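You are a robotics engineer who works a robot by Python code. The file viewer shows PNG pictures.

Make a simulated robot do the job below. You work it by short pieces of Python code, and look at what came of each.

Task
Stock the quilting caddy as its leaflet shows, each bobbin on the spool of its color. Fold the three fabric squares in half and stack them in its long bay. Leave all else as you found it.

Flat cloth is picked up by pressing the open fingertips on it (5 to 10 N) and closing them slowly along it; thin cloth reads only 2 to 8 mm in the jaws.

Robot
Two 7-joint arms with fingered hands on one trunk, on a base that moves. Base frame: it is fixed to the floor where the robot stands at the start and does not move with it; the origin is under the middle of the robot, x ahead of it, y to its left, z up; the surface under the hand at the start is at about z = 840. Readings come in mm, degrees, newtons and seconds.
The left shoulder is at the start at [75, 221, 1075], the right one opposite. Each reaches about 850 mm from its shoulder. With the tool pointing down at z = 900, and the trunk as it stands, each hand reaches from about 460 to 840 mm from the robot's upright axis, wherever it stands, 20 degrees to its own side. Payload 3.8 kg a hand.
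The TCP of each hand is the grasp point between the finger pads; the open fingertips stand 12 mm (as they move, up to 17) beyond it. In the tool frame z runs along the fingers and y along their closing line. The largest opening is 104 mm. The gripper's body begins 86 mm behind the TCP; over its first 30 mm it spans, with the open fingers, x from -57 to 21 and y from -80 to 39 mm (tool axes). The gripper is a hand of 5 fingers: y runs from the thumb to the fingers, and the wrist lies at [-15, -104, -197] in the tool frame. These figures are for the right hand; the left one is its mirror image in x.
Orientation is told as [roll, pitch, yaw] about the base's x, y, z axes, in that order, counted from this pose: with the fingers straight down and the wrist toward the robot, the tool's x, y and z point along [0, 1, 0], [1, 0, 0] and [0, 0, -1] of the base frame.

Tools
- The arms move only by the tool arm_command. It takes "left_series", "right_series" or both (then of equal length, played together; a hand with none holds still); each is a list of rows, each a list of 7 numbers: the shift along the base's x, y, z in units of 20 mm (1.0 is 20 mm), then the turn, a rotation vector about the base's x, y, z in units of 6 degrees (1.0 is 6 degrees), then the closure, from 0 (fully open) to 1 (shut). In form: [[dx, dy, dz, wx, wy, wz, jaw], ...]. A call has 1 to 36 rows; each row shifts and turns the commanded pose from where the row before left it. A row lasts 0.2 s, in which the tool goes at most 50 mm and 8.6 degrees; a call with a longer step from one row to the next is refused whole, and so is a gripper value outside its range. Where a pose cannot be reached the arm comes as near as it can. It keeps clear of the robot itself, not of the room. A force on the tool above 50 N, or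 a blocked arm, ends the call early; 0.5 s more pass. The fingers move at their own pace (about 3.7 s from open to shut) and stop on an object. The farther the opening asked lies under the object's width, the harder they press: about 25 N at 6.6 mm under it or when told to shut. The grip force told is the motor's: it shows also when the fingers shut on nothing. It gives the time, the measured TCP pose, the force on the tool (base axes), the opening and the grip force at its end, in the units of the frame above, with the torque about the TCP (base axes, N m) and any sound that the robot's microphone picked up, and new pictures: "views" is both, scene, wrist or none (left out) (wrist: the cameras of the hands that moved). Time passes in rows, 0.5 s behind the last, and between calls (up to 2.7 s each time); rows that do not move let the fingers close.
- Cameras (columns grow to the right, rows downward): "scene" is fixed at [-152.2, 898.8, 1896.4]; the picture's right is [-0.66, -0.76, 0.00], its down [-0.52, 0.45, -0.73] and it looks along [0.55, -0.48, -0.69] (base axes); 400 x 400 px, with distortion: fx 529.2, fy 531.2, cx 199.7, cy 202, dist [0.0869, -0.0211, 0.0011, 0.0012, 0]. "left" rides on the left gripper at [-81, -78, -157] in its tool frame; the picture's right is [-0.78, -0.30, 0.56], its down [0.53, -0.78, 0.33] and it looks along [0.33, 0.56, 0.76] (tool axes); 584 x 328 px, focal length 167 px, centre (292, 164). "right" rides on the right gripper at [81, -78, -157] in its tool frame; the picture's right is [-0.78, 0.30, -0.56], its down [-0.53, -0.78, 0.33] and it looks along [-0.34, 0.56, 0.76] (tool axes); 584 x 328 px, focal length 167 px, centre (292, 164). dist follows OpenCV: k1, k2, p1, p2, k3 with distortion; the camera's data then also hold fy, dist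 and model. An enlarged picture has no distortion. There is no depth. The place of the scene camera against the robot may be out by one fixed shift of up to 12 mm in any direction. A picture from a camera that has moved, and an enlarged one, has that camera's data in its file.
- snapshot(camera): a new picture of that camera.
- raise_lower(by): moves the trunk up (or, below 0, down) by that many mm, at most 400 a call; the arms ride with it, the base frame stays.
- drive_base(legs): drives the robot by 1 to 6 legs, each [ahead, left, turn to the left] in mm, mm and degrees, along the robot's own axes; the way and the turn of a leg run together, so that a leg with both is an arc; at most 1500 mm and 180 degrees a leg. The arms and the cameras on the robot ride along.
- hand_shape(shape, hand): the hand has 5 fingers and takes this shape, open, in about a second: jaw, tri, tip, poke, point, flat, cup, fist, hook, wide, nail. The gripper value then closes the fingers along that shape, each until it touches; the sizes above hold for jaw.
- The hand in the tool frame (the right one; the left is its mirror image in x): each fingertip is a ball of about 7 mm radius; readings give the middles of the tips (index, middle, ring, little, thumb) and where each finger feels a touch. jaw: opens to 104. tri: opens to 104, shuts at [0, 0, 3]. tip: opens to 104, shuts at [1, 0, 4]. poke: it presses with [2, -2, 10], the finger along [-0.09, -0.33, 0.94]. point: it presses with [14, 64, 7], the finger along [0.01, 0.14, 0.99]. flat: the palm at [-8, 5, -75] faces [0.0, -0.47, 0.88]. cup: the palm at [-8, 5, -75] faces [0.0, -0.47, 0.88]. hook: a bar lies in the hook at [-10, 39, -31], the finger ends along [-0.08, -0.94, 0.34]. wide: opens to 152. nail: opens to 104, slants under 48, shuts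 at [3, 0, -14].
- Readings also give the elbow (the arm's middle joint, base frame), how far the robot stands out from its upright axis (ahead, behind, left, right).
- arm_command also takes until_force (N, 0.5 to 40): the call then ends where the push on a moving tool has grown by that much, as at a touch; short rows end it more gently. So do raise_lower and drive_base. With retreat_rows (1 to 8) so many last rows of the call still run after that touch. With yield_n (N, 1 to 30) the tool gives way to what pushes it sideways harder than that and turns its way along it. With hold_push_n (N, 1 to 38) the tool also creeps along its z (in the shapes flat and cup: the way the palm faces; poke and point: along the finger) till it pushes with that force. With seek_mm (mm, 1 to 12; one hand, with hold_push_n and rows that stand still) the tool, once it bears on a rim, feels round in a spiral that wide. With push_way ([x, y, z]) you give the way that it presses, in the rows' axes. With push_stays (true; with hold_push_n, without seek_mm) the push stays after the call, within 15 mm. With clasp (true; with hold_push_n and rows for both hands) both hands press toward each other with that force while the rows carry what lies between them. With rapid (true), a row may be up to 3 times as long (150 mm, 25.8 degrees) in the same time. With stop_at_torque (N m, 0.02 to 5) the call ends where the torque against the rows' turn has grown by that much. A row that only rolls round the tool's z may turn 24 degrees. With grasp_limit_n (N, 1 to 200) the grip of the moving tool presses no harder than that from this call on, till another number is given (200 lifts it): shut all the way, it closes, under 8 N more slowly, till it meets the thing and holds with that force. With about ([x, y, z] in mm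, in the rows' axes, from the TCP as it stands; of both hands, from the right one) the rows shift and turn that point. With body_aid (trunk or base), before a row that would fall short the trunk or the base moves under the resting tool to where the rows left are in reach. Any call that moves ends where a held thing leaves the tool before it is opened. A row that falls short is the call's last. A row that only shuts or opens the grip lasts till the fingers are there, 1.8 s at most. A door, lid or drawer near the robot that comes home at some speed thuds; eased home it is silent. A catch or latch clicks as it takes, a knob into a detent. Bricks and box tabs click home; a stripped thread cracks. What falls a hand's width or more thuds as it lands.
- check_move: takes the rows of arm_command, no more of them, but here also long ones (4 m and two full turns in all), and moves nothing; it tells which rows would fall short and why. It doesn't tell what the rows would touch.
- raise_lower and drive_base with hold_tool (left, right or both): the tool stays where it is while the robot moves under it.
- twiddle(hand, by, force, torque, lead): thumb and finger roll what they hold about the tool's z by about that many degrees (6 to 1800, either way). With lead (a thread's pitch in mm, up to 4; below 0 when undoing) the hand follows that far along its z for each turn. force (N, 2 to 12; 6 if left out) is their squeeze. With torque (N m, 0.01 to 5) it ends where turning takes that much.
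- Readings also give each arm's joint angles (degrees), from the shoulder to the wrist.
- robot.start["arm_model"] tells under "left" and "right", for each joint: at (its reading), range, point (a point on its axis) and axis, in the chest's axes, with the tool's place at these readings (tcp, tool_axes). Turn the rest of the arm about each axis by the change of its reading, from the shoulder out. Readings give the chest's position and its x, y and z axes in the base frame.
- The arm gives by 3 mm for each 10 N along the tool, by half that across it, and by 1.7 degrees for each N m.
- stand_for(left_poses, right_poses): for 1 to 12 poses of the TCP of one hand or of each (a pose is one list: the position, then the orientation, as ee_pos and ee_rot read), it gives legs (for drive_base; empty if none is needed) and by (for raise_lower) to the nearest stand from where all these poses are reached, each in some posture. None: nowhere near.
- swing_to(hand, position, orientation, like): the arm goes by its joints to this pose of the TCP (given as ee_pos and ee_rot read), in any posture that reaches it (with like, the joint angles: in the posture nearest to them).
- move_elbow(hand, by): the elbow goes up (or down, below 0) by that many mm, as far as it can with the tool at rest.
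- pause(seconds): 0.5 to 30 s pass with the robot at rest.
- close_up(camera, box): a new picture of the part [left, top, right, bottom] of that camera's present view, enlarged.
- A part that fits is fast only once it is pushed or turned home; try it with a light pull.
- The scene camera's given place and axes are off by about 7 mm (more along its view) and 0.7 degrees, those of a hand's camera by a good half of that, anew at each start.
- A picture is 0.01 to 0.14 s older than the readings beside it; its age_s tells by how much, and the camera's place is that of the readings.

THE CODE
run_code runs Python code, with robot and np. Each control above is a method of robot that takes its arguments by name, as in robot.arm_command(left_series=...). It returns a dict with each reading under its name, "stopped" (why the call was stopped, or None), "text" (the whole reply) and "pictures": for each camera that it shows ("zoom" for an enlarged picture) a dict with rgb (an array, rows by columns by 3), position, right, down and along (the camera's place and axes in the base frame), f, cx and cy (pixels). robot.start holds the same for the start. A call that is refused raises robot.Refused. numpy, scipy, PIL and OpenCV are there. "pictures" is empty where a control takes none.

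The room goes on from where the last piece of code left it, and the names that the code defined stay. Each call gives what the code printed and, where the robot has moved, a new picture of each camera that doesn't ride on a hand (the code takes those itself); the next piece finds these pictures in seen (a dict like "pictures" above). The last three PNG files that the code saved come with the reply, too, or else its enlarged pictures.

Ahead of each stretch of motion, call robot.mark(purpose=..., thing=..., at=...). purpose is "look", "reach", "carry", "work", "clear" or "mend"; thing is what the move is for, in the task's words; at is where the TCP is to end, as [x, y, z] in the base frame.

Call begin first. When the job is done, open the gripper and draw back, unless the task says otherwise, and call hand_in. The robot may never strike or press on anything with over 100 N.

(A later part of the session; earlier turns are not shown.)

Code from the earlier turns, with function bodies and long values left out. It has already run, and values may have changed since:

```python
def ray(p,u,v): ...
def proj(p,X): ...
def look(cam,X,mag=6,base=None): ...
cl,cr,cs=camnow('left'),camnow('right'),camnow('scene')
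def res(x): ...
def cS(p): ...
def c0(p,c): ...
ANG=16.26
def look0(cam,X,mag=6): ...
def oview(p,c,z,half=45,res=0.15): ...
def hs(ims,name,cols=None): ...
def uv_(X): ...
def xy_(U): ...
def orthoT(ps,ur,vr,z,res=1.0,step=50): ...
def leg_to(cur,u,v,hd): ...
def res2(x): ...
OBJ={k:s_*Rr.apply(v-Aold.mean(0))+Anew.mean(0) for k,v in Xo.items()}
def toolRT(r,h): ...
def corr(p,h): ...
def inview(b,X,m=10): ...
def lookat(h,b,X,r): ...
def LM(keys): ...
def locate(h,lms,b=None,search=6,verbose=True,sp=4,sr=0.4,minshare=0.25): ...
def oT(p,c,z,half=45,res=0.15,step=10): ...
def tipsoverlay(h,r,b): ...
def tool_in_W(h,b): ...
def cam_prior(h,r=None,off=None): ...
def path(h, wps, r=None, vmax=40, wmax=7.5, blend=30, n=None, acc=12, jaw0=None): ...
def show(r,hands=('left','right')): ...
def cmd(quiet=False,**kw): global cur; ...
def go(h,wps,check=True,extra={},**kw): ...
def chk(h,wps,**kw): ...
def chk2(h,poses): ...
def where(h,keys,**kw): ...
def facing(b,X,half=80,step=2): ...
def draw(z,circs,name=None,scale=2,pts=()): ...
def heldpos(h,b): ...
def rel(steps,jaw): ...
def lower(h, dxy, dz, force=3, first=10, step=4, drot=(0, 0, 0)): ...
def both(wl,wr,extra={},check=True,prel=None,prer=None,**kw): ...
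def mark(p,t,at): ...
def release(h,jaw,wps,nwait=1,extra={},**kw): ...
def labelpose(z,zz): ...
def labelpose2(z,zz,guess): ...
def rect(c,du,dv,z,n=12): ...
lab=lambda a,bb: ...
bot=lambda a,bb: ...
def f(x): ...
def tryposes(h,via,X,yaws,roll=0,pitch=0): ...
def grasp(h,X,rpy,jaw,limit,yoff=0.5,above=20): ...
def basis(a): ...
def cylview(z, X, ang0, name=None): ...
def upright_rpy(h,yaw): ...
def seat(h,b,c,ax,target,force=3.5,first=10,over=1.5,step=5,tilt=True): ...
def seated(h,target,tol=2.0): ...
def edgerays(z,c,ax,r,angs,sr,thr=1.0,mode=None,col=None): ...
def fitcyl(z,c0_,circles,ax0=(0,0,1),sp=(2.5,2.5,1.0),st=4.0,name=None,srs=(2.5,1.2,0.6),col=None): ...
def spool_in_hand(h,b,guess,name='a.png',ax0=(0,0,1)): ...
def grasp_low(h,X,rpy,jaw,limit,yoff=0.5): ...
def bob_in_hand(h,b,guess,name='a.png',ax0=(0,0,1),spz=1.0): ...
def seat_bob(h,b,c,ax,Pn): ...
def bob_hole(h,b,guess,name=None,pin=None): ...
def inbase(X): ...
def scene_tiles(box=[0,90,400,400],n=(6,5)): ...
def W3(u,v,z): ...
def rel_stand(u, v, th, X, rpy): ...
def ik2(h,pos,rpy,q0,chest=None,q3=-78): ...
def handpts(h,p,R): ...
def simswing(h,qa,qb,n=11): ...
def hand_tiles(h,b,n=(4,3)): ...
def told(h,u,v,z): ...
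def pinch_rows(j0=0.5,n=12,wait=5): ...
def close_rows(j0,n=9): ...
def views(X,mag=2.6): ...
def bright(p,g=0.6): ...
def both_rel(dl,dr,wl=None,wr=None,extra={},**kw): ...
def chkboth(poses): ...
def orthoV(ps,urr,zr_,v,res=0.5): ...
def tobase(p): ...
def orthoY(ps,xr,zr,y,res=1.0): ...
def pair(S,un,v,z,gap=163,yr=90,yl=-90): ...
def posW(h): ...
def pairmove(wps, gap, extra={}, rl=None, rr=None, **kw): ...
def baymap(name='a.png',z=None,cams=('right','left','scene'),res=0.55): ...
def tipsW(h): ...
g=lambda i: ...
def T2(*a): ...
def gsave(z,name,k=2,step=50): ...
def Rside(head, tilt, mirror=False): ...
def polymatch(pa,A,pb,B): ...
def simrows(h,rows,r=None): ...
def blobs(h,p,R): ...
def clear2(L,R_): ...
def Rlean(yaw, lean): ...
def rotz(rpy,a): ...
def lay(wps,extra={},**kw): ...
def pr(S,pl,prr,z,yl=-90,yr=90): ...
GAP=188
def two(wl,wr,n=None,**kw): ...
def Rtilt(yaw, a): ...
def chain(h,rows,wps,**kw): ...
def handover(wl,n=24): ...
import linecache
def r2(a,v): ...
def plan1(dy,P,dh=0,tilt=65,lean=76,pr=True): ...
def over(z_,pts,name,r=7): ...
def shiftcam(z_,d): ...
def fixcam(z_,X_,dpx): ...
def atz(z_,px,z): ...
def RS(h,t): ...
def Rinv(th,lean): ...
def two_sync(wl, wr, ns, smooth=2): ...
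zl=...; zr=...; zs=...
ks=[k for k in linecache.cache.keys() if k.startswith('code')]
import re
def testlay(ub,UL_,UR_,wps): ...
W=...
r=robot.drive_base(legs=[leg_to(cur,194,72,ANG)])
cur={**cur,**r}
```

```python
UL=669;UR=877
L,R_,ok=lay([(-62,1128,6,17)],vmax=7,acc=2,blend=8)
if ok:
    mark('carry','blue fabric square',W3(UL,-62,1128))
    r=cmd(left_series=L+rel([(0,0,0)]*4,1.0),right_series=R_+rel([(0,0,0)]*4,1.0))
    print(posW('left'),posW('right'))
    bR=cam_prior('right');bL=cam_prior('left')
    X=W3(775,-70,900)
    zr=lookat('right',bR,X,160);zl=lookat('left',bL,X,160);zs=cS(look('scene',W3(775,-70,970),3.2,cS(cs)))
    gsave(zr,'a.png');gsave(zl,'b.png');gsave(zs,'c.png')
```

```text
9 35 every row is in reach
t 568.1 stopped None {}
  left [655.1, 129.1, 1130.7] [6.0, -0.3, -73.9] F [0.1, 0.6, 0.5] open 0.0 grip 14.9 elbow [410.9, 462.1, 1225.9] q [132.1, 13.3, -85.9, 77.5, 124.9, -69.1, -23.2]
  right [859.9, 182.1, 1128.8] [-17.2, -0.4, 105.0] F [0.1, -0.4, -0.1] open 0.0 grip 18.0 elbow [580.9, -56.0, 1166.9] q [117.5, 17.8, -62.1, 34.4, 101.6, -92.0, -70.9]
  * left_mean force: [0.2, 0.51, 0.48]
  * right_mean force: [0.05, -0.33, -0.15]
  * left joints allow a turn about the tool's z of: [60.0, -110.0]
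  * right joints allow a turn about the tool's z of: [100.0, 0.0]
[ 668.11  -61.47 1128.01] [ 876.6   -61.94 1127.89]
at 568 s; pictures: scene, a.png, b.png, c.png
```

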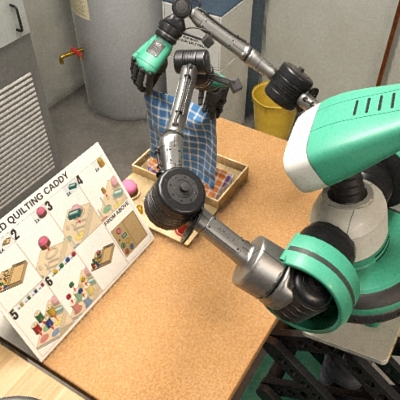

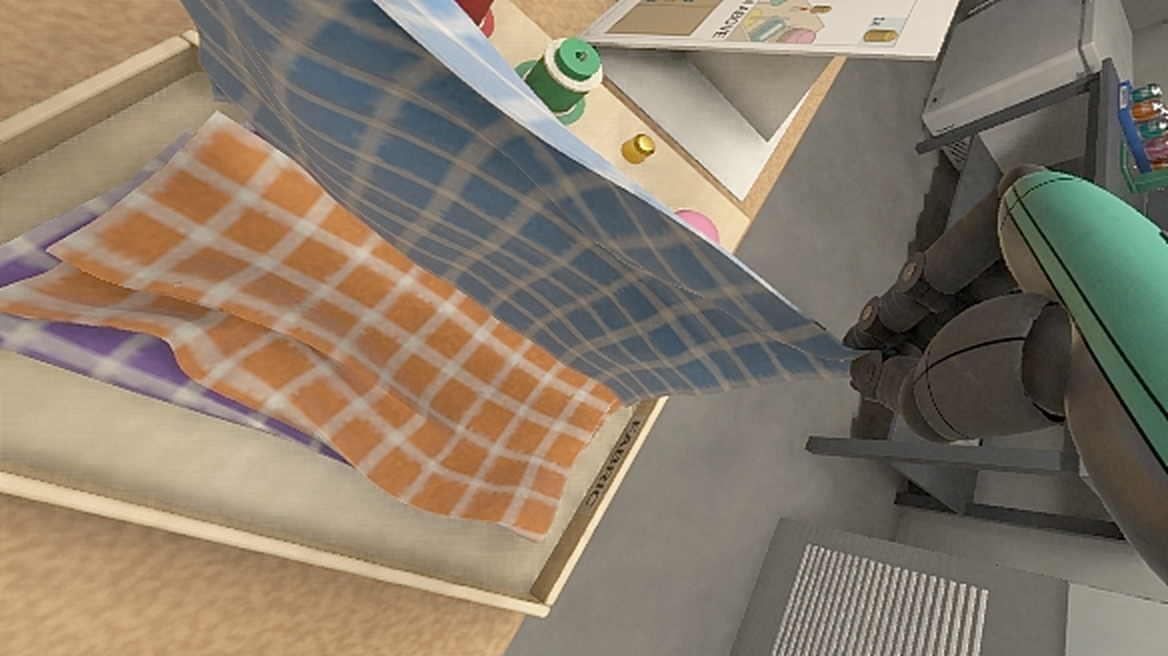

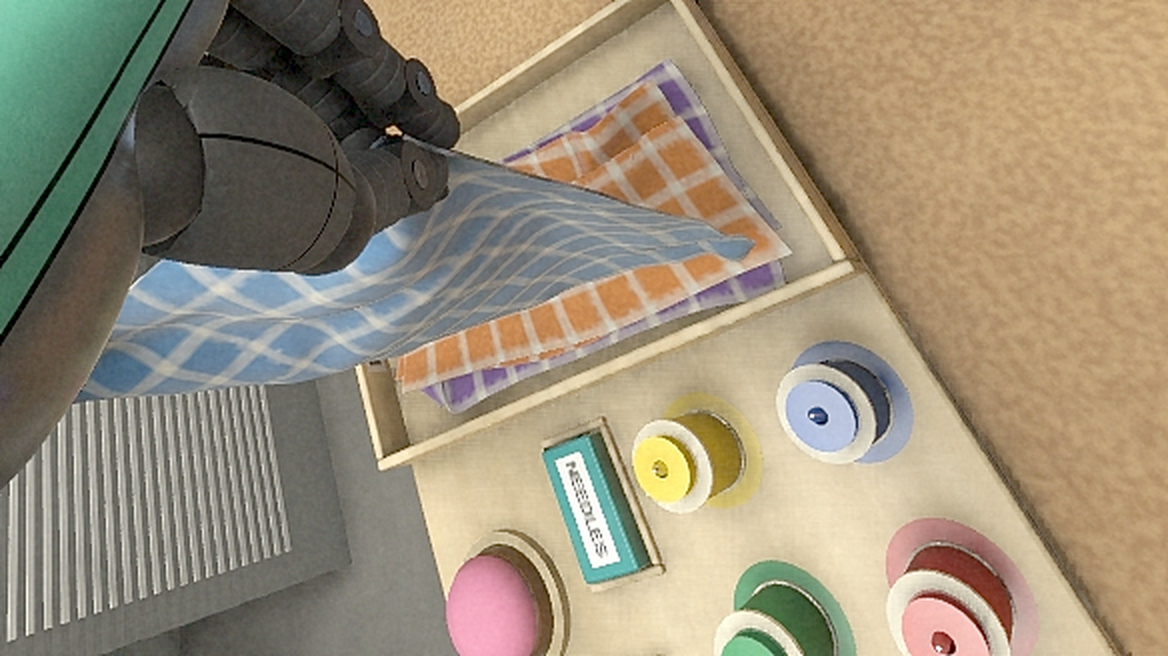

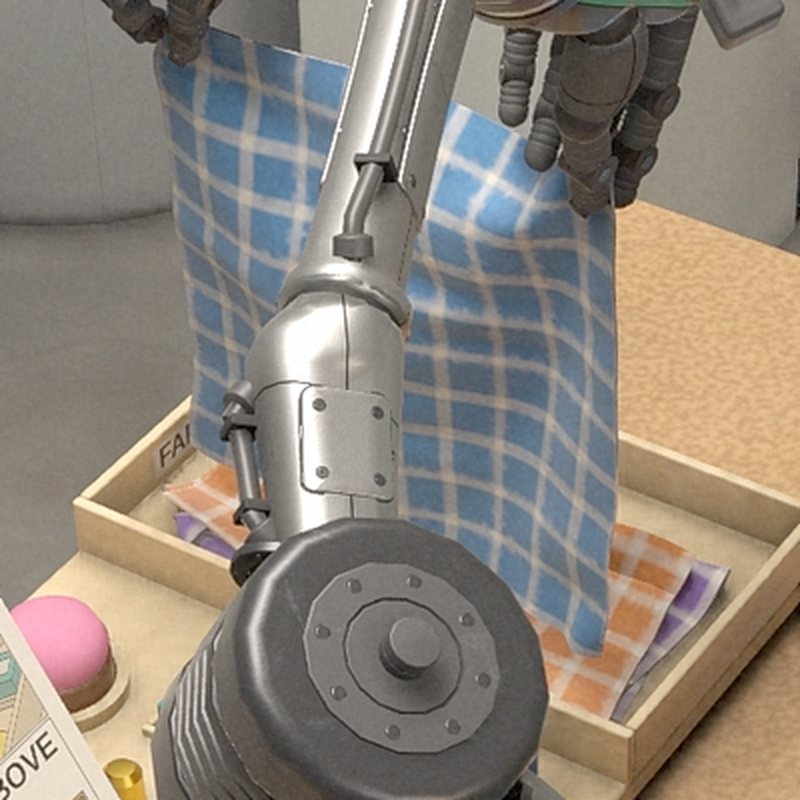

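```python
print('D2');T2((zl,752,248),(zs,602,652));print('D1');T2((zr,628,404),(zs,194,445))
print('pins L',atz(zl,(817,415),924),atz(zl,(660,468),924),atz(zl,(941,641),924),' R green',atz(zr,(580,56),924))
print({k:uv_(OBJ[k]) for k in('pinY','pinB','pinG','pinR')})
print('orange near corner');T2((zl,791,254),(zs,612,719));T2((zl,791,254),(zr,221,113))
print('orange far corner');T2((zl,402,391),(zs,163,488))
print('purple near');T2((zl,668,62),(zs,727,566))
print('wall corner far');T2((zl,380,462),(zs,74,502));print('wall near');T2((zl,860,262),(zs,637,740))
print('hem');polymatch(zl,[(690,258),(630,270),(540,305),(450,335),(380,362)],zr,[(240,105),(280,150),(330,195),(380,235),(440,278),(500,318),(560,360),(628,404)])
print('orange ridge');polymatch(zl,[(680,118),(620,150),(570,180)],zr,[(50,250),(100,275),(200,305),(270,335),(330,360)])
print('orange far fold end',atz(zr,(543,541),880))
```

```text
D2
[653.44 -37.38 903.59] ([0.882269274894655, 0.882269274894835],)
D1
[897.89 -73.53 890.11] ([1.4436255262113136, 1.4436255262109234],)
pins L [660.1  29.5 924. ] [731.3  28.9 924. ] [660.3 100.1 924. ]  R green [736.7  92.6 924. ]
{'pinY': array([735.93,  28.27, 853.64]), 'pinB': array([663.89,  28.34, 853.64]), 'pinG': array([736.04, 100.26, 853.64]), 'pinR': array([663.98, 100.34, 853.64])}
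orange near corner
[645.48 -32.61 871.52] ([1.3725302073455394, 1.372530207345458],)
[650.64 -34.22 852.35] ([0.24791325660266142, 0.24791325660266694],)
orange far corner
[897.71 -51.04 877.47] ([1.62066334401275, 1.6206633440124778],)
purple near
[ 650.13 -146.53  873.22] ([0.0464110069875435, 0.04641100698761469],)
wall corner far
[926.3  -19.45 879.74] ([0.7415652282538918, 0.7415652282540453],)
wall near
[621.07 -16.16 884.07] ([0.8028834568797906, 0.8028834568797729],)
hem
(690, 258) [285. 154.] [685.9 -46.2 892.5] 0.1
(630, 270) [346. 208.] [717.1 -53.5 892.4] 0.1
(540, 305) [460. 291.] [779.8 -59.6 880.9] 0.0
(450, 335) [556. 357.] [844.4 -66.7 882.1] 0.1
(380, 362) [628. 404.] [902.8 -71.3 882.1] 0.3
orange ridge
(680, 118) [ 51. 251.] [ 662.5 -118.9  862.3] 0.0
(620, 150) [174. 297.] [ 700.  -117.7  869.4] 0.0
(570, 180) [275. 337.] [ 736.1 -116.8  869.6] 0.0
orange far fold end [ 901.8 -161.7  880. ]
at 568 s; pictures: none, as the robot has not moved
```

```python
zs6=cS(look('scene',W3(770,-60,1140),3.6,cS(cs)))
over(zs6,np.r_[tipsW('left'),tipsW('right')],'a.png')
for nm,z_,pts in(('R',zr,[(926.5,-17,883),(926.5,-194,883),(621,-17,883),(736,100.3,924)]),('L',zl,[(926.5,-17,883),(621,-17,883),(664,28.3,924),(736,28.3,924)]),('S',zs,[(926.5,-17,883),(621,-17,883)])):
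    print(nm,[(proj(z_,W3(*p))*2).round() for p in pts])
```

```text
[667. 525.] 20; [620. 508.] 20; [577. 480.] 20; [550. 434.] 20; [635. 527.] 20; [171. 359.] 19; [137. 330.] 19; [104. 301.] 19; [ 79. 255.] 19; [168. 335.] 19; 
R [array([693., 353.]), array([549., 613.]), array([169.,  16.]), array([586.,  49.])]
L [array([376., 468.]), array([858., 262.]), array([806., 415.]), array([650., 470.])]
S [array([ 71., 501.]), array([640., 741.])]
at 568 s; pictures: a.png
```

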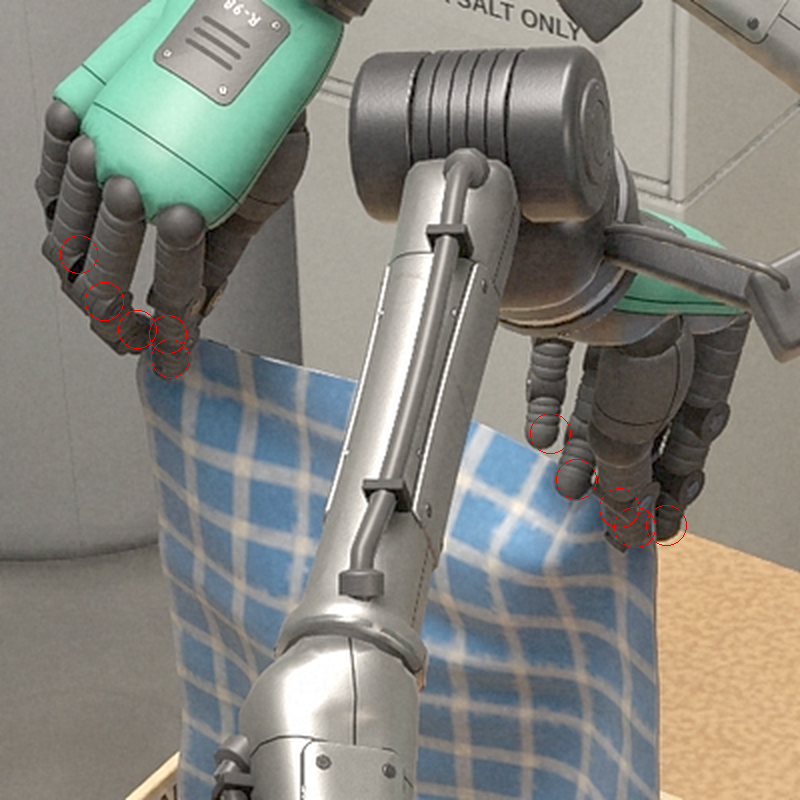

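```python
UL=667;UR=876
def lay2(wps,**kw):
    # (vL,vR,z,leanL,leanR,dyaw)
    wl=[];wr=[]
    for vl,vr,z,ll,lr,dyw in wps:
        g_=np.sqrt(GAP**2-(vl-vr)**2)
        wl.append((told('left',UC-g_/2,vl,z),rotz(Rlean(-90,ll),dyw),1.0));wr.append((told('right',UC+g_/2,vr,z),rotz(Rlean(89,lr),dyw),1.0))
    return wl,wr
GAP=212;UC=771.5
wl,wr=lay2([(-60,-28,1112,6,17,6)])
L,R_,ok=two(wl,wr,vmax=7,acc=2)
if ok:
    mark('carry','blue fabric square',W3(667,-60,1112))
    r=cmd(left_series=L+rel([(0,0,0)]*4,1.0),right_series=R_+rel([(0,0,0)]*4,1.0))
    print(posW('left'),posW('right'))
    bR=cam_prior('right');bL=cam_prior('left')
    X=W3(775,-50,880)
    zr=lookat('right',bR,X,160);zl=lookat('left',bL,X,150);zs=cS(look('scene',W3(775,-50,920),3.6,cS(cs)))
    gsave(zr,'a.png');gsave(zl,'b.png');gsave(zs,'c.png')
```

```text
9 clear 39 gap 209 212 every row is in reach
t 570.9 stopped None {}
  left [653.6, 129.5, 1115.0] [6.0, 0.2, -67.8] F [0.2, 0.7, 0.4] open 0.0 grip 15.0 elbow [405.1, 468.2, 1232.1] q [133.8, 14.9, -89.4, 82.4, 122.5, -64.8, -15.4]
  right [849.4, 214.1, 1113.1] [-16.8, -0.3, 111.5] F [-0.1, -0.2, -0.1] open 0.0 grip 18.3 elbow [579.1, -28.0, 1165.7] q [116.7, 12.1, -61.1, 28.7, 102.0, -93.3, -77.0]
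  * left_mean force: [0.25, 0.68, 0.43]
  * right_mean force: [0.04, -0.18, -0.13]
  * left joints allow a turn about the tool's z of: [70.0, -110.0]
  * right joints allow a turn about the tool's z of: [90.0, 0.0]
[ 666.78  -60.67 1112.31] [ 875.48  -28.28 1112.19]
at 571 s; pictures: scene, a.png, b.png, c.png
```

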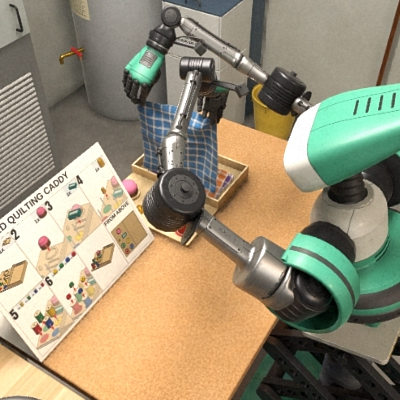

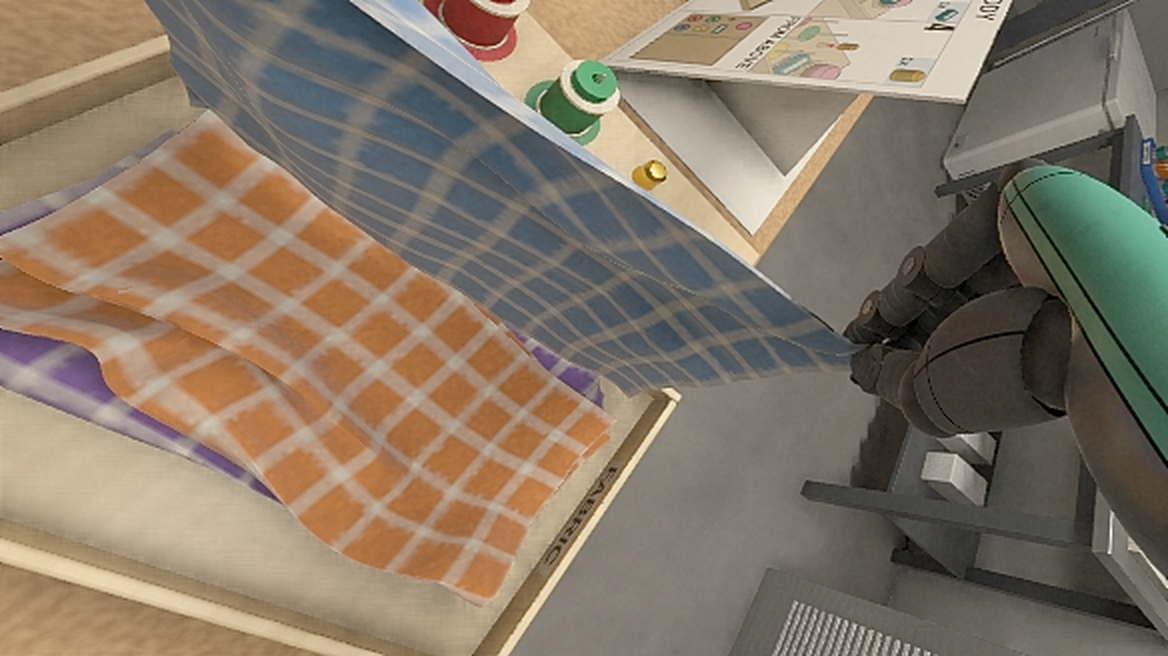

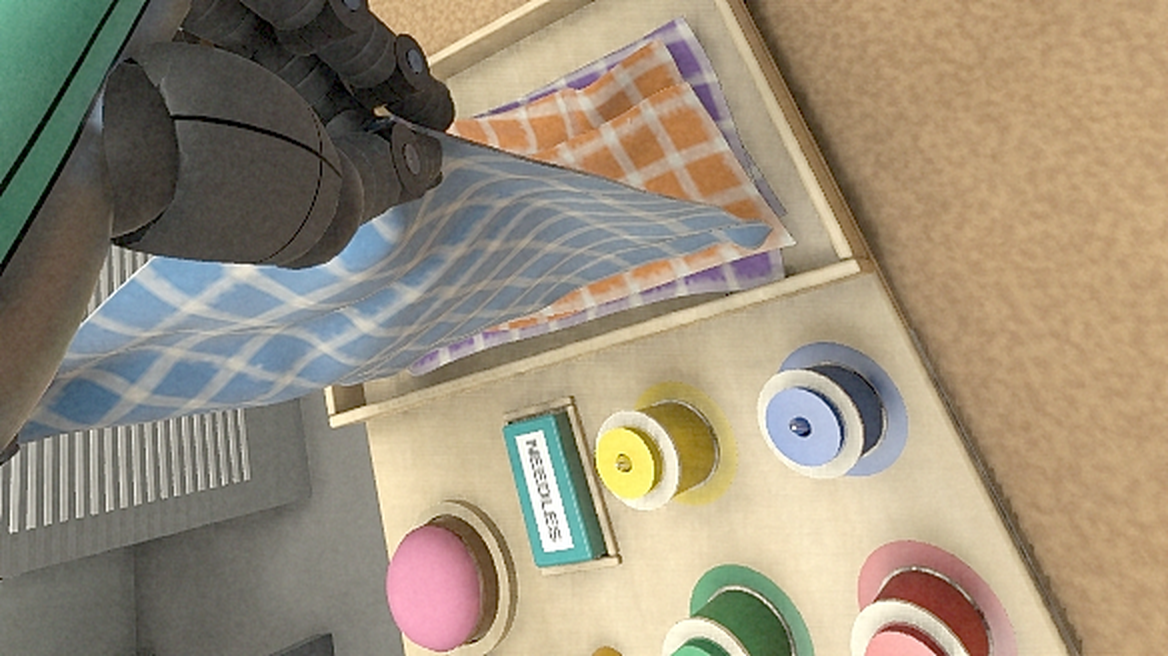

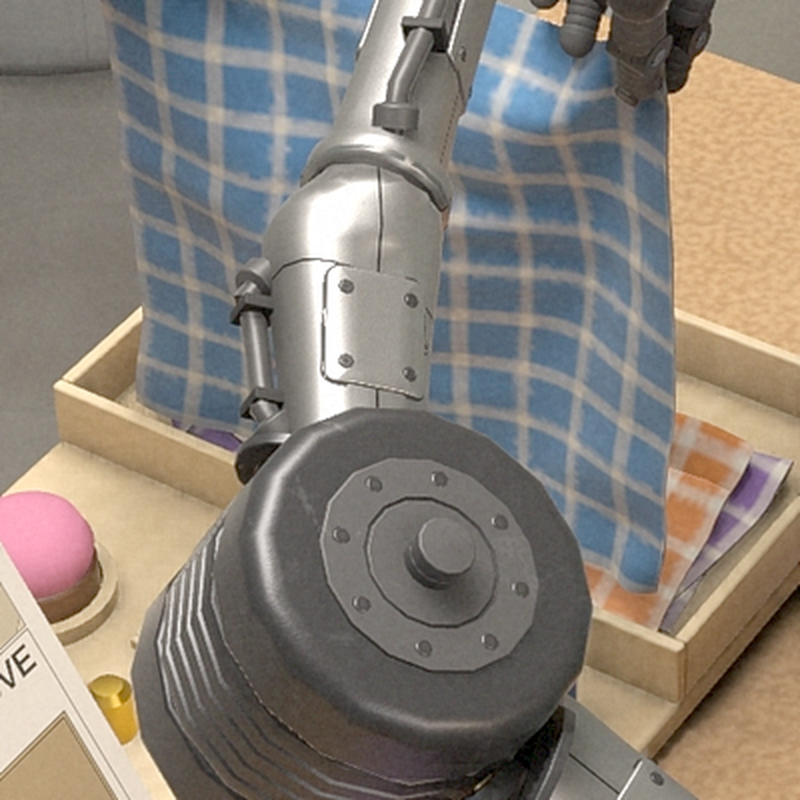

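```python
print('D2');T2((zl,770,236),(zs,660,590));print('D1');T2((zr,628,397),(zs,137,398));T2((zl,345,387),(zs,137,398))
print('hem');polymatch(zl,[(700,250),(620,272),(520,318),(430,352),(370,380)],zr,[(200,98),(240,135),(330,205),(400,257),(470,300),(540,345),(600,375),(628,397)])
print('pins L',atz(zl,(798,426),924),atz(zl,(623,463),924),' R green',atz(zr,(600,76),924))
print('orange far');T2((zr,611,420),(zs,163+0,400))
print(atz(zr,(611,420),870),atz(zr,(485,604),878),atz(zr,(680,396),883),atz(zr,(598,378),860))
```

```text
D2
[648.83 -37.66 887.43] ([1.330684780694224, 1.3306847806941418],)
D1
[897.62 -36.63 874.33] ([0.31478852674724916, 0.31478852674731805],)
[897.42 -31.35 885.09] ([6.180973659405323, 6.180973659404872],)
hem
(700, 250) [272. 160.] [684.  -42.  877.4] 0.0
(620, 272) [357. 225.] [725.3 -44.3 876.3] 0.0
(520, 318) [480. 307.] [793.3 -40.4 864.1] 0.1
(430, 352) [571. 360.] [852.8 -37.6 869.4] 0.2
(370, 380) [628. 397.] [900.4 -34.4 867.7] 1.0
pins L [660.   28.8 924. ] [730.9  28.7 924. ]  R green [737.1  96.  924. ]
orange far
[899.94 -52.88 861.84] ([2.0525120830136907, 2.0525120830137493],)
[899.  -53.6 870. ] [ 901.1 -162.2  878. ] [925.3 -18.2 883. ] [877.1 -34.5 860. ]
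at 571 s; pictures: none, as the robot has not moved
```

```python
UC=773;GAP=211
wl,wr=lay2([(-60,-30,1101,6,17,6),(-67,-50,1096,6,17,3),(-87,-78,1081,5,17,1),(-160,-160,999,3,14,0),(-182,-182,984,2,13,0),(-185,-185,964,2,13,0)])
L,R_,ok=two_sync(wl,wr,[2,2,3,9,2,2],smooth=1)
if ok:
    mark('work','blue fabric square',W3(667,-185,964))
    r=cmd(left_series=L,right_series=R_)
    print(posW('left'),posW('right'))
    bR=cam_prior('right');bL=cam_prior('left')
    X=W3(775,-110,880)
    zr=lookat('right',bR,X,160);zl=lookat('left',bL,X,150);zs=cS(look('scene',W3(775,-100,890),4,cS(cs)))
    gsave(zr,'a.png');gsave(zl,'b.png');gsave(zs,'c.png')
```

```text
22 clear [39, 39, 40, 41, 41, 42, 44, 46, 48, 50, 50, 50] gap [212, 211, 211, 211, 211, 211, 211, 212, 212, 212, 212, 212] every row is in reach
t 576.3 stopped None {}
  left [689.5, 10.8, 967.4] [2.1, -0.2, -73.5] F [0.0, 0.6, 0.7] open 0.0 grip 14.9 elbow [463.9, 372.9, 1150.0] q [117.0, -6.3, -93.2, 66.9, 115.0, -55.2, -20.3]
  right [896.6, 64.8, 965.1] [-13.0, 0.1, 105.3] F [-0.1, -0.4, 0.3] open 0.0 grip 17.9 elbow [588.0, -132.0, 1080.9] q [99.4, 33.2, -60.3, 42.2, 102.3, -89.4, -83.8]
  * left joints allow a turn about the tool's z of: [30.0, -90.0]
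  * right joints allow a turn about the tool's z of: [130.0, -10.0]
[ 668.01 -184.67  964.71] [ 878.99 -184.82  964.19]
at 576 s; pictures: scene, a.png, b.png, c.png
```

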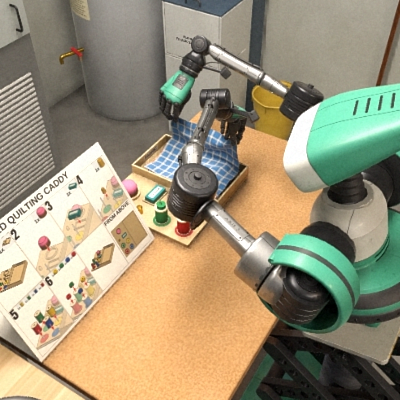

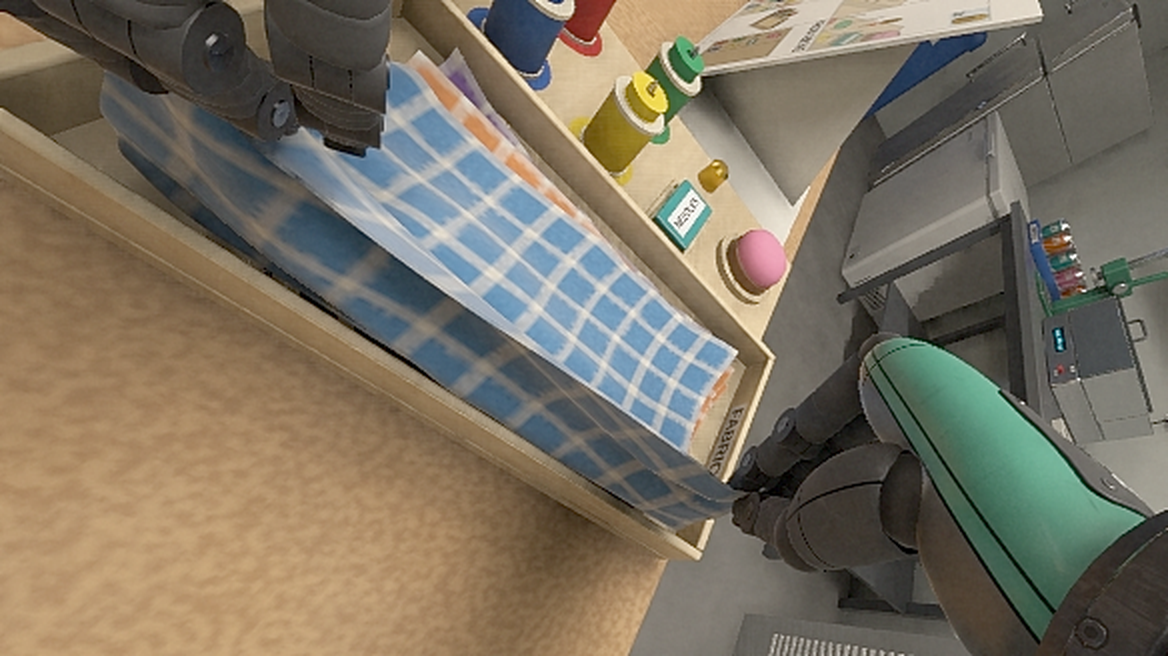

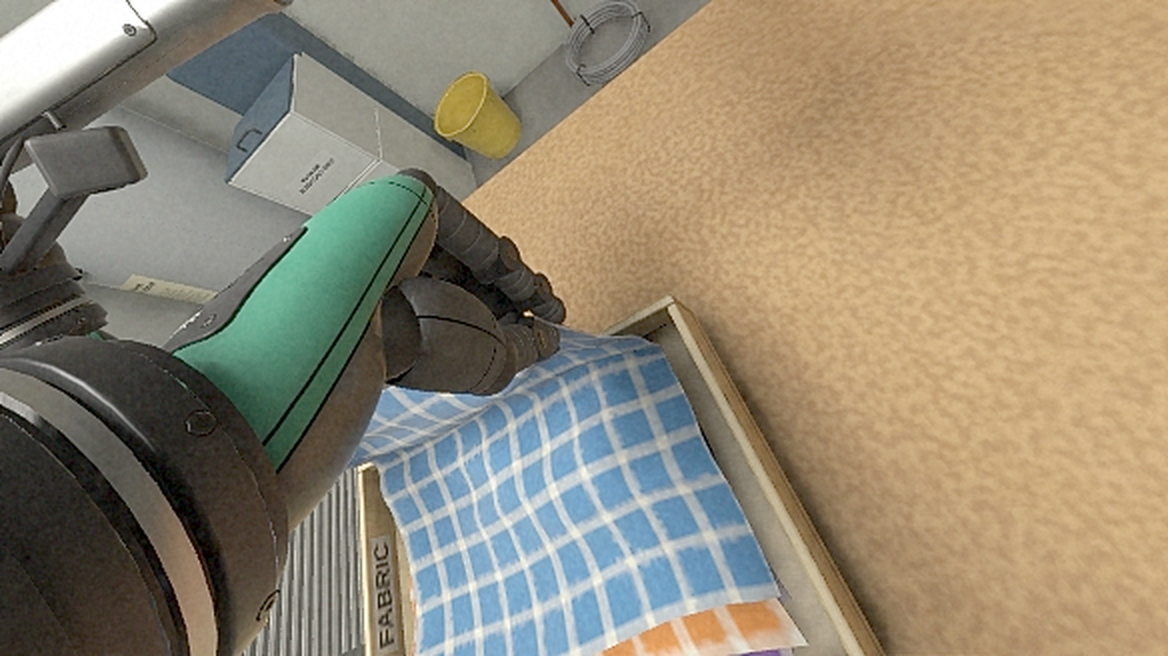

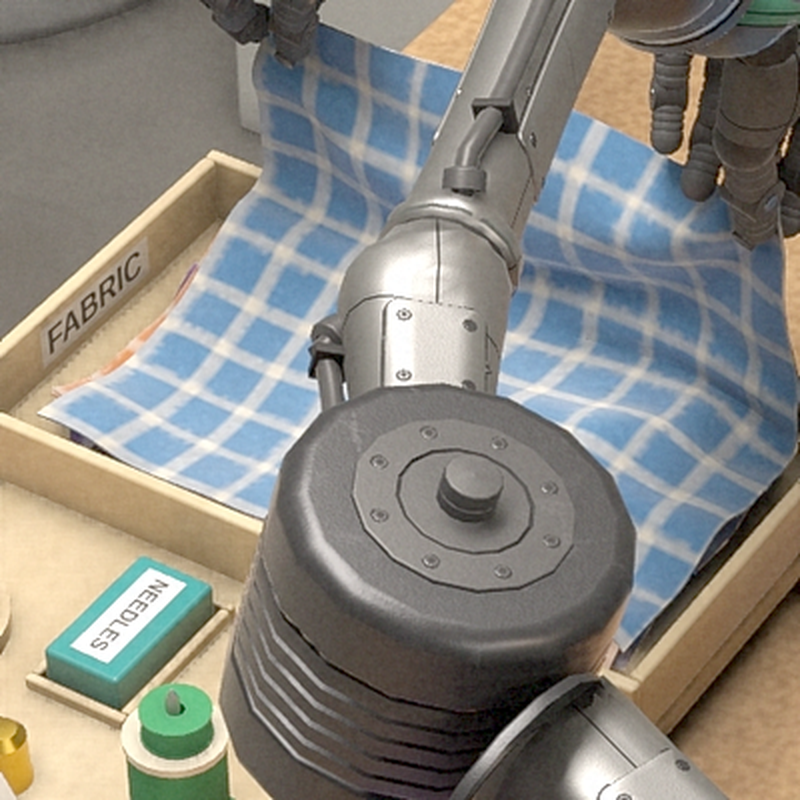

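```python
print('D2');T2((zl,779,597),(zs,620,648));T2((zl,779,597),(zr,410,65));print('D1');T2((zr,737,353),(zs,38,412))
print('near side');polymatch(zl,[(740,510),(700,425),(660,345)],zs,[(620,648),(680,580),(735,520),(785,468),(800,430),(795,330),(780,230)])
print('far side');polymatch(zs,[(100,378),(160,325),(215,240),(260,180)],zr,[(737,353),(715,385),(697,420),(685,450),(675,490),(672,530),(700,520),(735,505)])
print('hem',[atz(zr,p,866) for p in((450,115),(520,170),(590,228),(650,285))])
print(atz(zr,(775,358),883),atz(zr,(700,558),883))
```

```text
D2
[651.24 -52.43 861.19] ([1.2676090500749633, 1.2676090500752695],)
[652.63 -50.24 858.22] ([2.5402109266404893, 2.5402109266405057],)
D1
[895.47 -37.82 872.82] ([0.9648981461315692, 0.9648981461311423],)
near side
(740, 510) [795. 332.] [613.5 -97.3 991.3] 0.0
(700, 425) [748. 507.] [ 643.9 -128.6  875. ] 0.0
(660, 345) [799. 431.] [ 645.7 -174.3  876.2] 1.8
far side
(100, 378) [673. 520.] [ 953.5 -147.6  787.2] 0.0
(160, 325) [675. 492.] [ 919.2 -145.5  830.9] 0.0
(215, 240) [673. 520.] [ 910.7 -174.   858.1] 0.0
(260, 180) [723. 373.] [ 852.2 -125.3  942.2] 0.0
hem [array([681.8, -60.4, 866. ]), array([718.1, -53.7, 866. ]), array([763.1, -47.5, 866. ]), array([812.8, -46. , 866. ])]
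[923.3 -21.  883. ] [ 924.3 -194.1  883. ]
at 576 s; pictures: none, as the robot has not moved
```

```python
def lay3(wps):
    wl=[];wr=[]
    for vl,vr,zl_,zr_,ll,lr,dyw in wps:
        g_=np.sqrt(GAP**2-(vl-vr)**2)
        wl.append((told('left',UC-g_/2,vl,zl_),rotz(Rlean(-90,ll),dyw),1.0));wr.append((told('right',UC+g_/2,vr,zr_),rotz(Rlean(89,lr),dyw),1.0))
    return wl,wr
UC=772;GAP=212
wl,wr=lay3([(-153,-147,965,967,2,12,1),(-116,-106,946,950,1,11,2),(-89,-76,918,922,0,10,3),(-79,-65,886,890,0,10,3)])
L,R_,ok=two(wl,wr,vmax=13,acc=4,blend=10)
if ok:
    mark('work','blue fabric square',W3(666,-79,886))
    r=cmd(left_series=L,right_series=R_)
    print(posW('left'),posW('right'))
    bR=cam_prior('right');bL=cam_prior('left')
    X=W3(775,-100,875)
    zr=lookat('right',bR,X,150);zl=lookat('left',bL,W3(700,-90,875),90);zs=cS(look('scene',W3(775,-100,880),4,cS(cs)))
    gsave(zr,'a.png');gsave(zl,'b.png');gsave(zs,'c.png')
```

```text
16 clear 50 gap 212 213 every row is in reach
t 580.0 stopped None {}
  left [658.1, 112.3, 888.5] [0.1, 0.4, -70.9] F [0.1, 0.7, 0.7] open 0.0 grip 15.7 elbow [442.9, 476.9, 1125.1] q [112.3, 14.3, -100.0, 90.2, 109.4, -47.0, -16.9]
  right [861.3, 179.2, 890.6] [-9.8, -0.3, 108.3] F [-0.1, -0.4, 0.0] open 0.0 grip 17.8 elbow [592.0, -87.0, 1045.9] q [92.6, 24.5, -63.8, 46.7, 101.6, -80.3, -77.5]
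  * left joints allow a turn about the tool's z of: [80.0, -150.0]
  * right joints allow a turn about the tool's z of: [200.0, -10.0]
[666.29 -78.44 885.81] [877.13 -65.11 889.69]
at 580 s; pictures: scene, a.png, b.png, c.png
```

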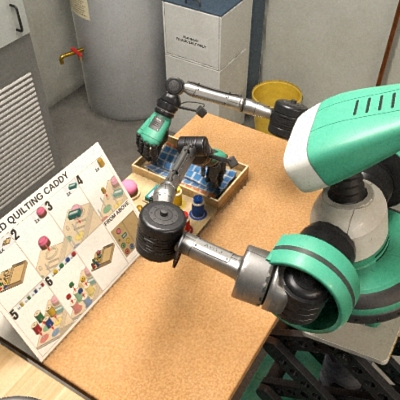

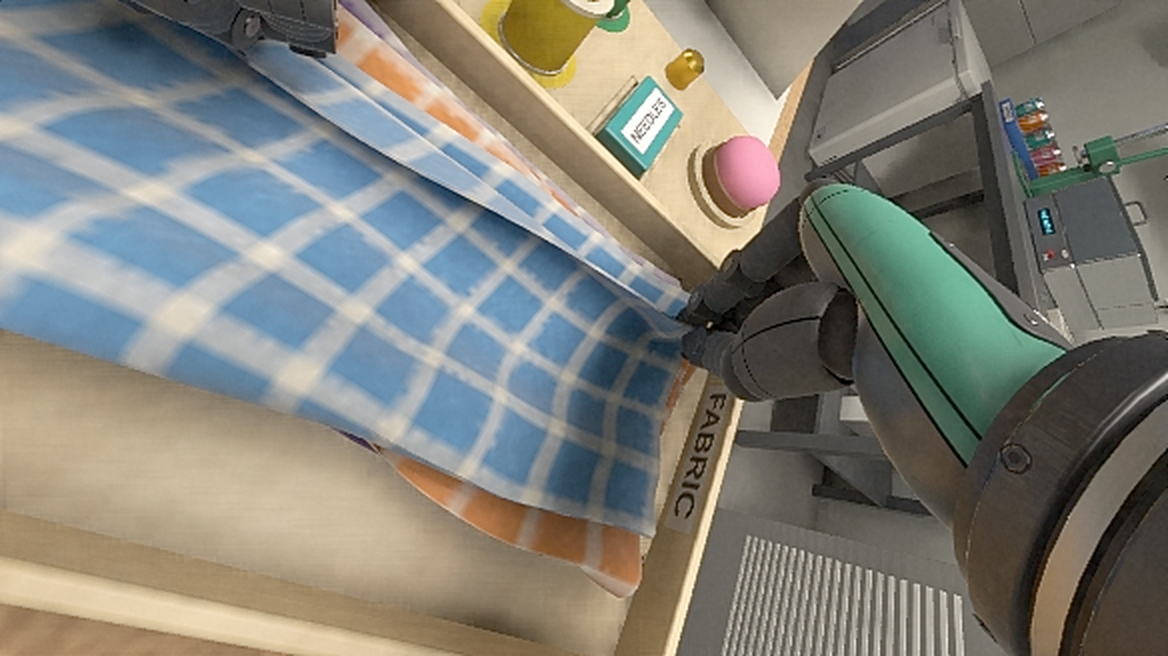

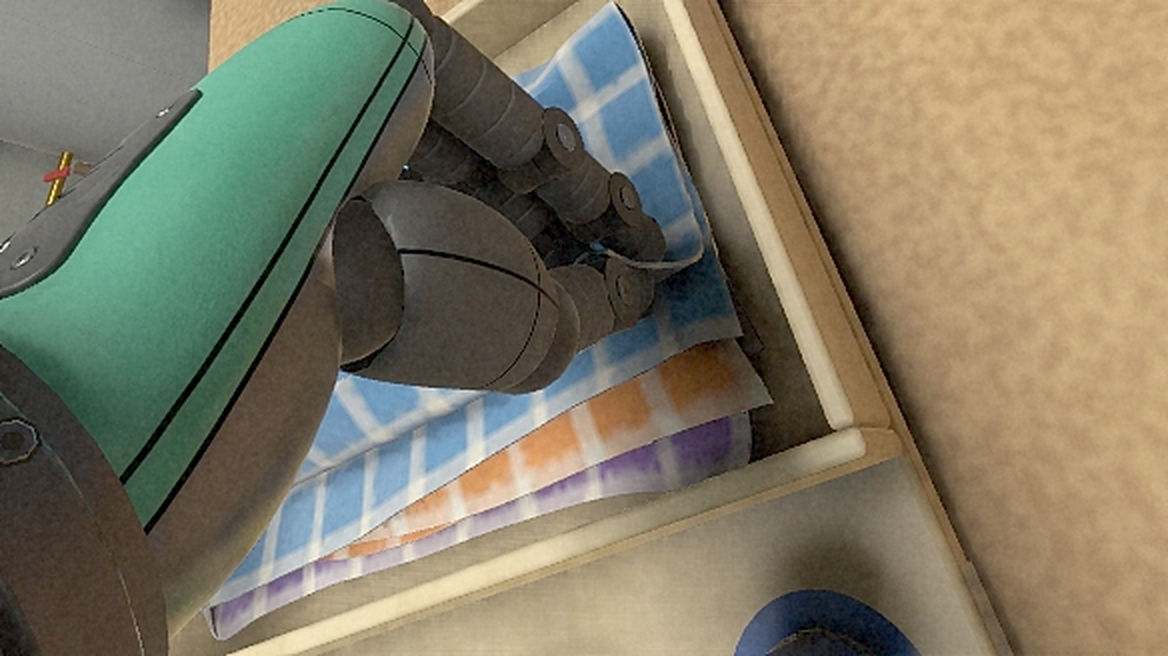

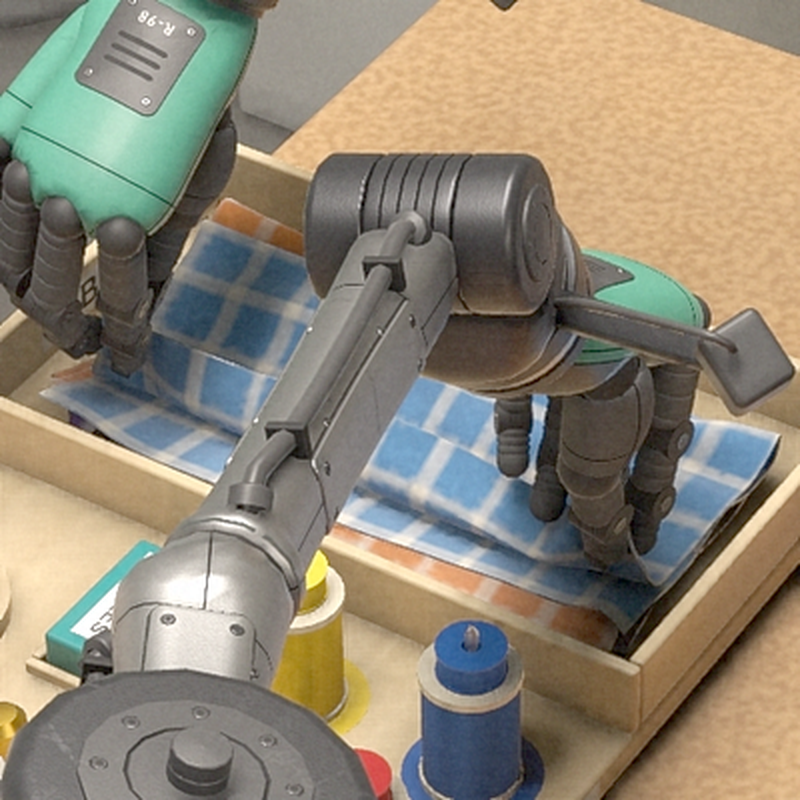

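```python
print('fold near');T2((zl,614,2),(zs,780,435));print('bend');T2((zl,701,255),(zs,657,587));print('bottom corner');T2((zl,741,335),(zs,622,622))
print('side top');polymatch(zl,[(650,75),(680,160),(695,215),(670,266),(640,266)],zs,[(780,435),(765,465),(735,500),(700,540),(675,575),(657,587),(642,570),(632,540),(628,510)])
o,d=ray(zl,590/2,245/2);print('corner ray',[uv_(o+d*(z-o[2])/d[2]).round() for z in(885,890,895,900)])
print(tipsW('left')[[0,1,4]],tipsW('right')[[0,1,4]])
print('fold far');T2((zr,655,535),(zs,203,222));print('far bottom corner',atz(zs,(40,393),872))
z2=lookat('right',bR,W3(880,-70,885),35);gsave(z2,'a.png')
z3=cS(look('scene',W3(885,-70,885),6,cS(cs)));gsave(z3,'b.png')
```

```text
fold near
[ 643.09 -152.95  884.93] ([1.3976948826853164, 1.3976948826852236],)
bend
[652.51 -79.07 862.02] ([0.35559380872456314, 0.3555938087244637],)
bottom corner
[650.27 -53.73 865.04] ([2.214030975836578, 2.214030975836613],)
side top
(650, 75) [754. 478.] [ 637.7 -120.6  889.9] 0.0
(680, 160) [715. 523.] [638.9 -94.6 887.5] 0.0
(695, 215) [684. 562.] [646.1 -86.2 871.8] 0.0
(670, 266) [641. 568.] [658.5 -77.1 870.3] 0.0
(640, 266) [633. 544.] [661.9 -76.7 880.7] 0.1
corner ray [array([672., -87., 885.]), array([670., -84., 890.]), array([667., -82., 895.]), array([664., -80., 900.])]
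[[659.47 -80.15 881.89]
 [678.23 -78.81 880.52]
 [666.72 -70.89 882.86]] [[871.61 -62.58 885.32]
 [889.49 -64.76 888.07]
 [880.11 -71.2  887.19]]
fold far
[ 895.87 -145.91  884.3 ] ([0.4581618199649655, 0.4581618199652698],)
far bottom corner [897.8 -40.9 872. ]
at 580 s; pictures: a.png, b.png
```

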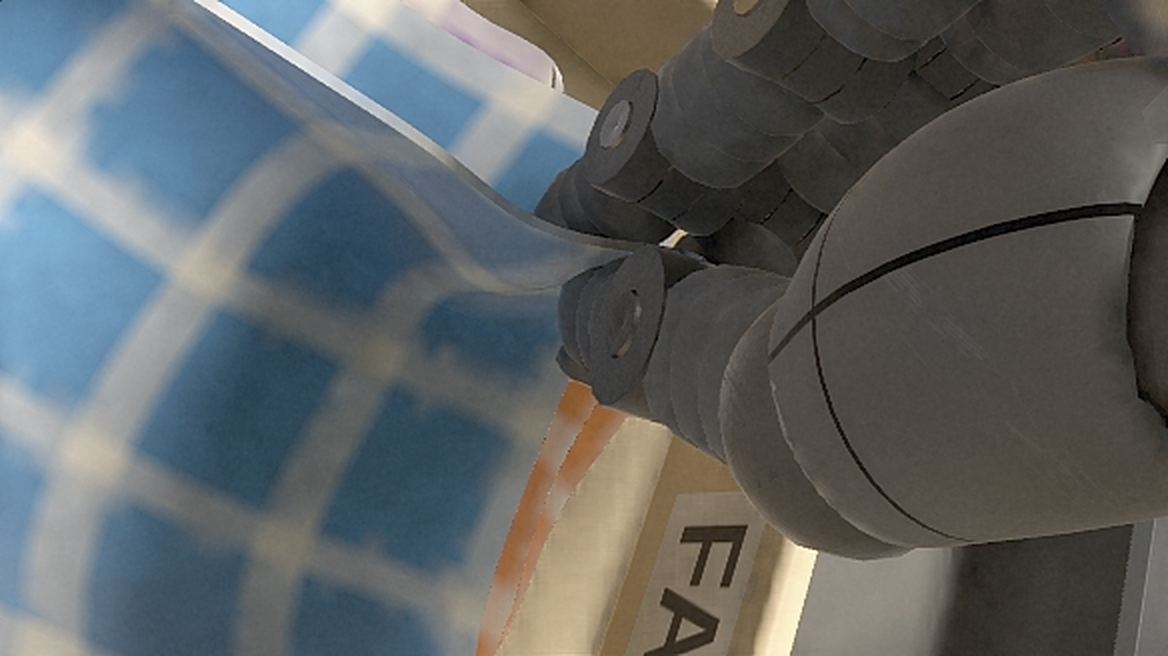

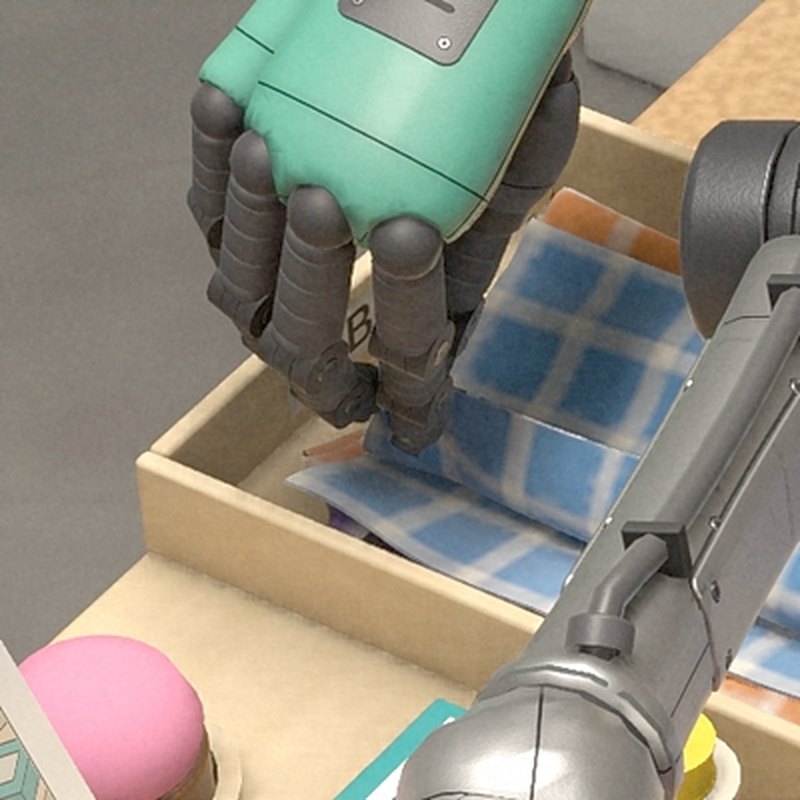

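```python
mark('clear','blue fabric square',W3(666,-80,960))
lift=[(0,0.5,3),(0,1,6),(0,2,10),(0,2,14),(0,0,17),(0,0,14),(0,0,7)]
L=rel([xy_((0,-3,0.5)),xy_((0,-3,0.5))],1.0)+rel([(0,0,0)],0.76)+rel([xy_(s) for s in lift],0.76)
R_=rel([xy_((0,0.5,0.5)),xy_((0,0.5,0.5))],1.0)+rel([(0,0,0)],0.76)+rel([xy_(s) for s in lift],0.76)
print(robot.check_move(left_series=L,right_series=R_)['text'][:60])
r=cmd(left_series=L,right_series=R_)
print(posW('left'),posW('right'))
bR=cam_prior('right');bL=cam_prior('left')
X=W3(775,-100,875)
zr=lookat('right',bR,X,150);zl=lookat('left',bL,W3(750,-90,875),130);zs=cS(look('scene',W3(775,-100,880),4,cS(cs)))
gsave(zr,'a.png');gsave(zl,'b.png');gsave(zs,'c.png')
```

```text
every row is in reach
left fingertips at the last pose, as n
t 583.2 stopped None {}
  left [658.0, 111.8, 960.1] [0.1, 0.5, -70.9] F [0.1, 0.6, 0.6] open 27.0 grip 0.0 elbow [437.9, 474.9, 1153.0] q [117.6, 14.4, -94.5, 88.5, 114.1, -54.3, -16.5]
  right [859.5, 185.7, 962.9] [-9.8, -0.3, 108.3] F [0.0, -0.3, 0.1] open 25.5 grip 0.1 elbow [594.9, -76.1, 1082.9] q [100.6, 22.6, -64.8, 43.8, 103.7, -85.4, -74.2]
  * left joints allow a turn about the tool's z of: [80.0, -150.0]
  * right joints allow a turn about the tool's z of: [110.0, -10.0]
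[666.05 -78.89 957.41] [877.23 -58.37 961.99]
at 583 s; pictures: scene, a.png, b.png, c.png
```

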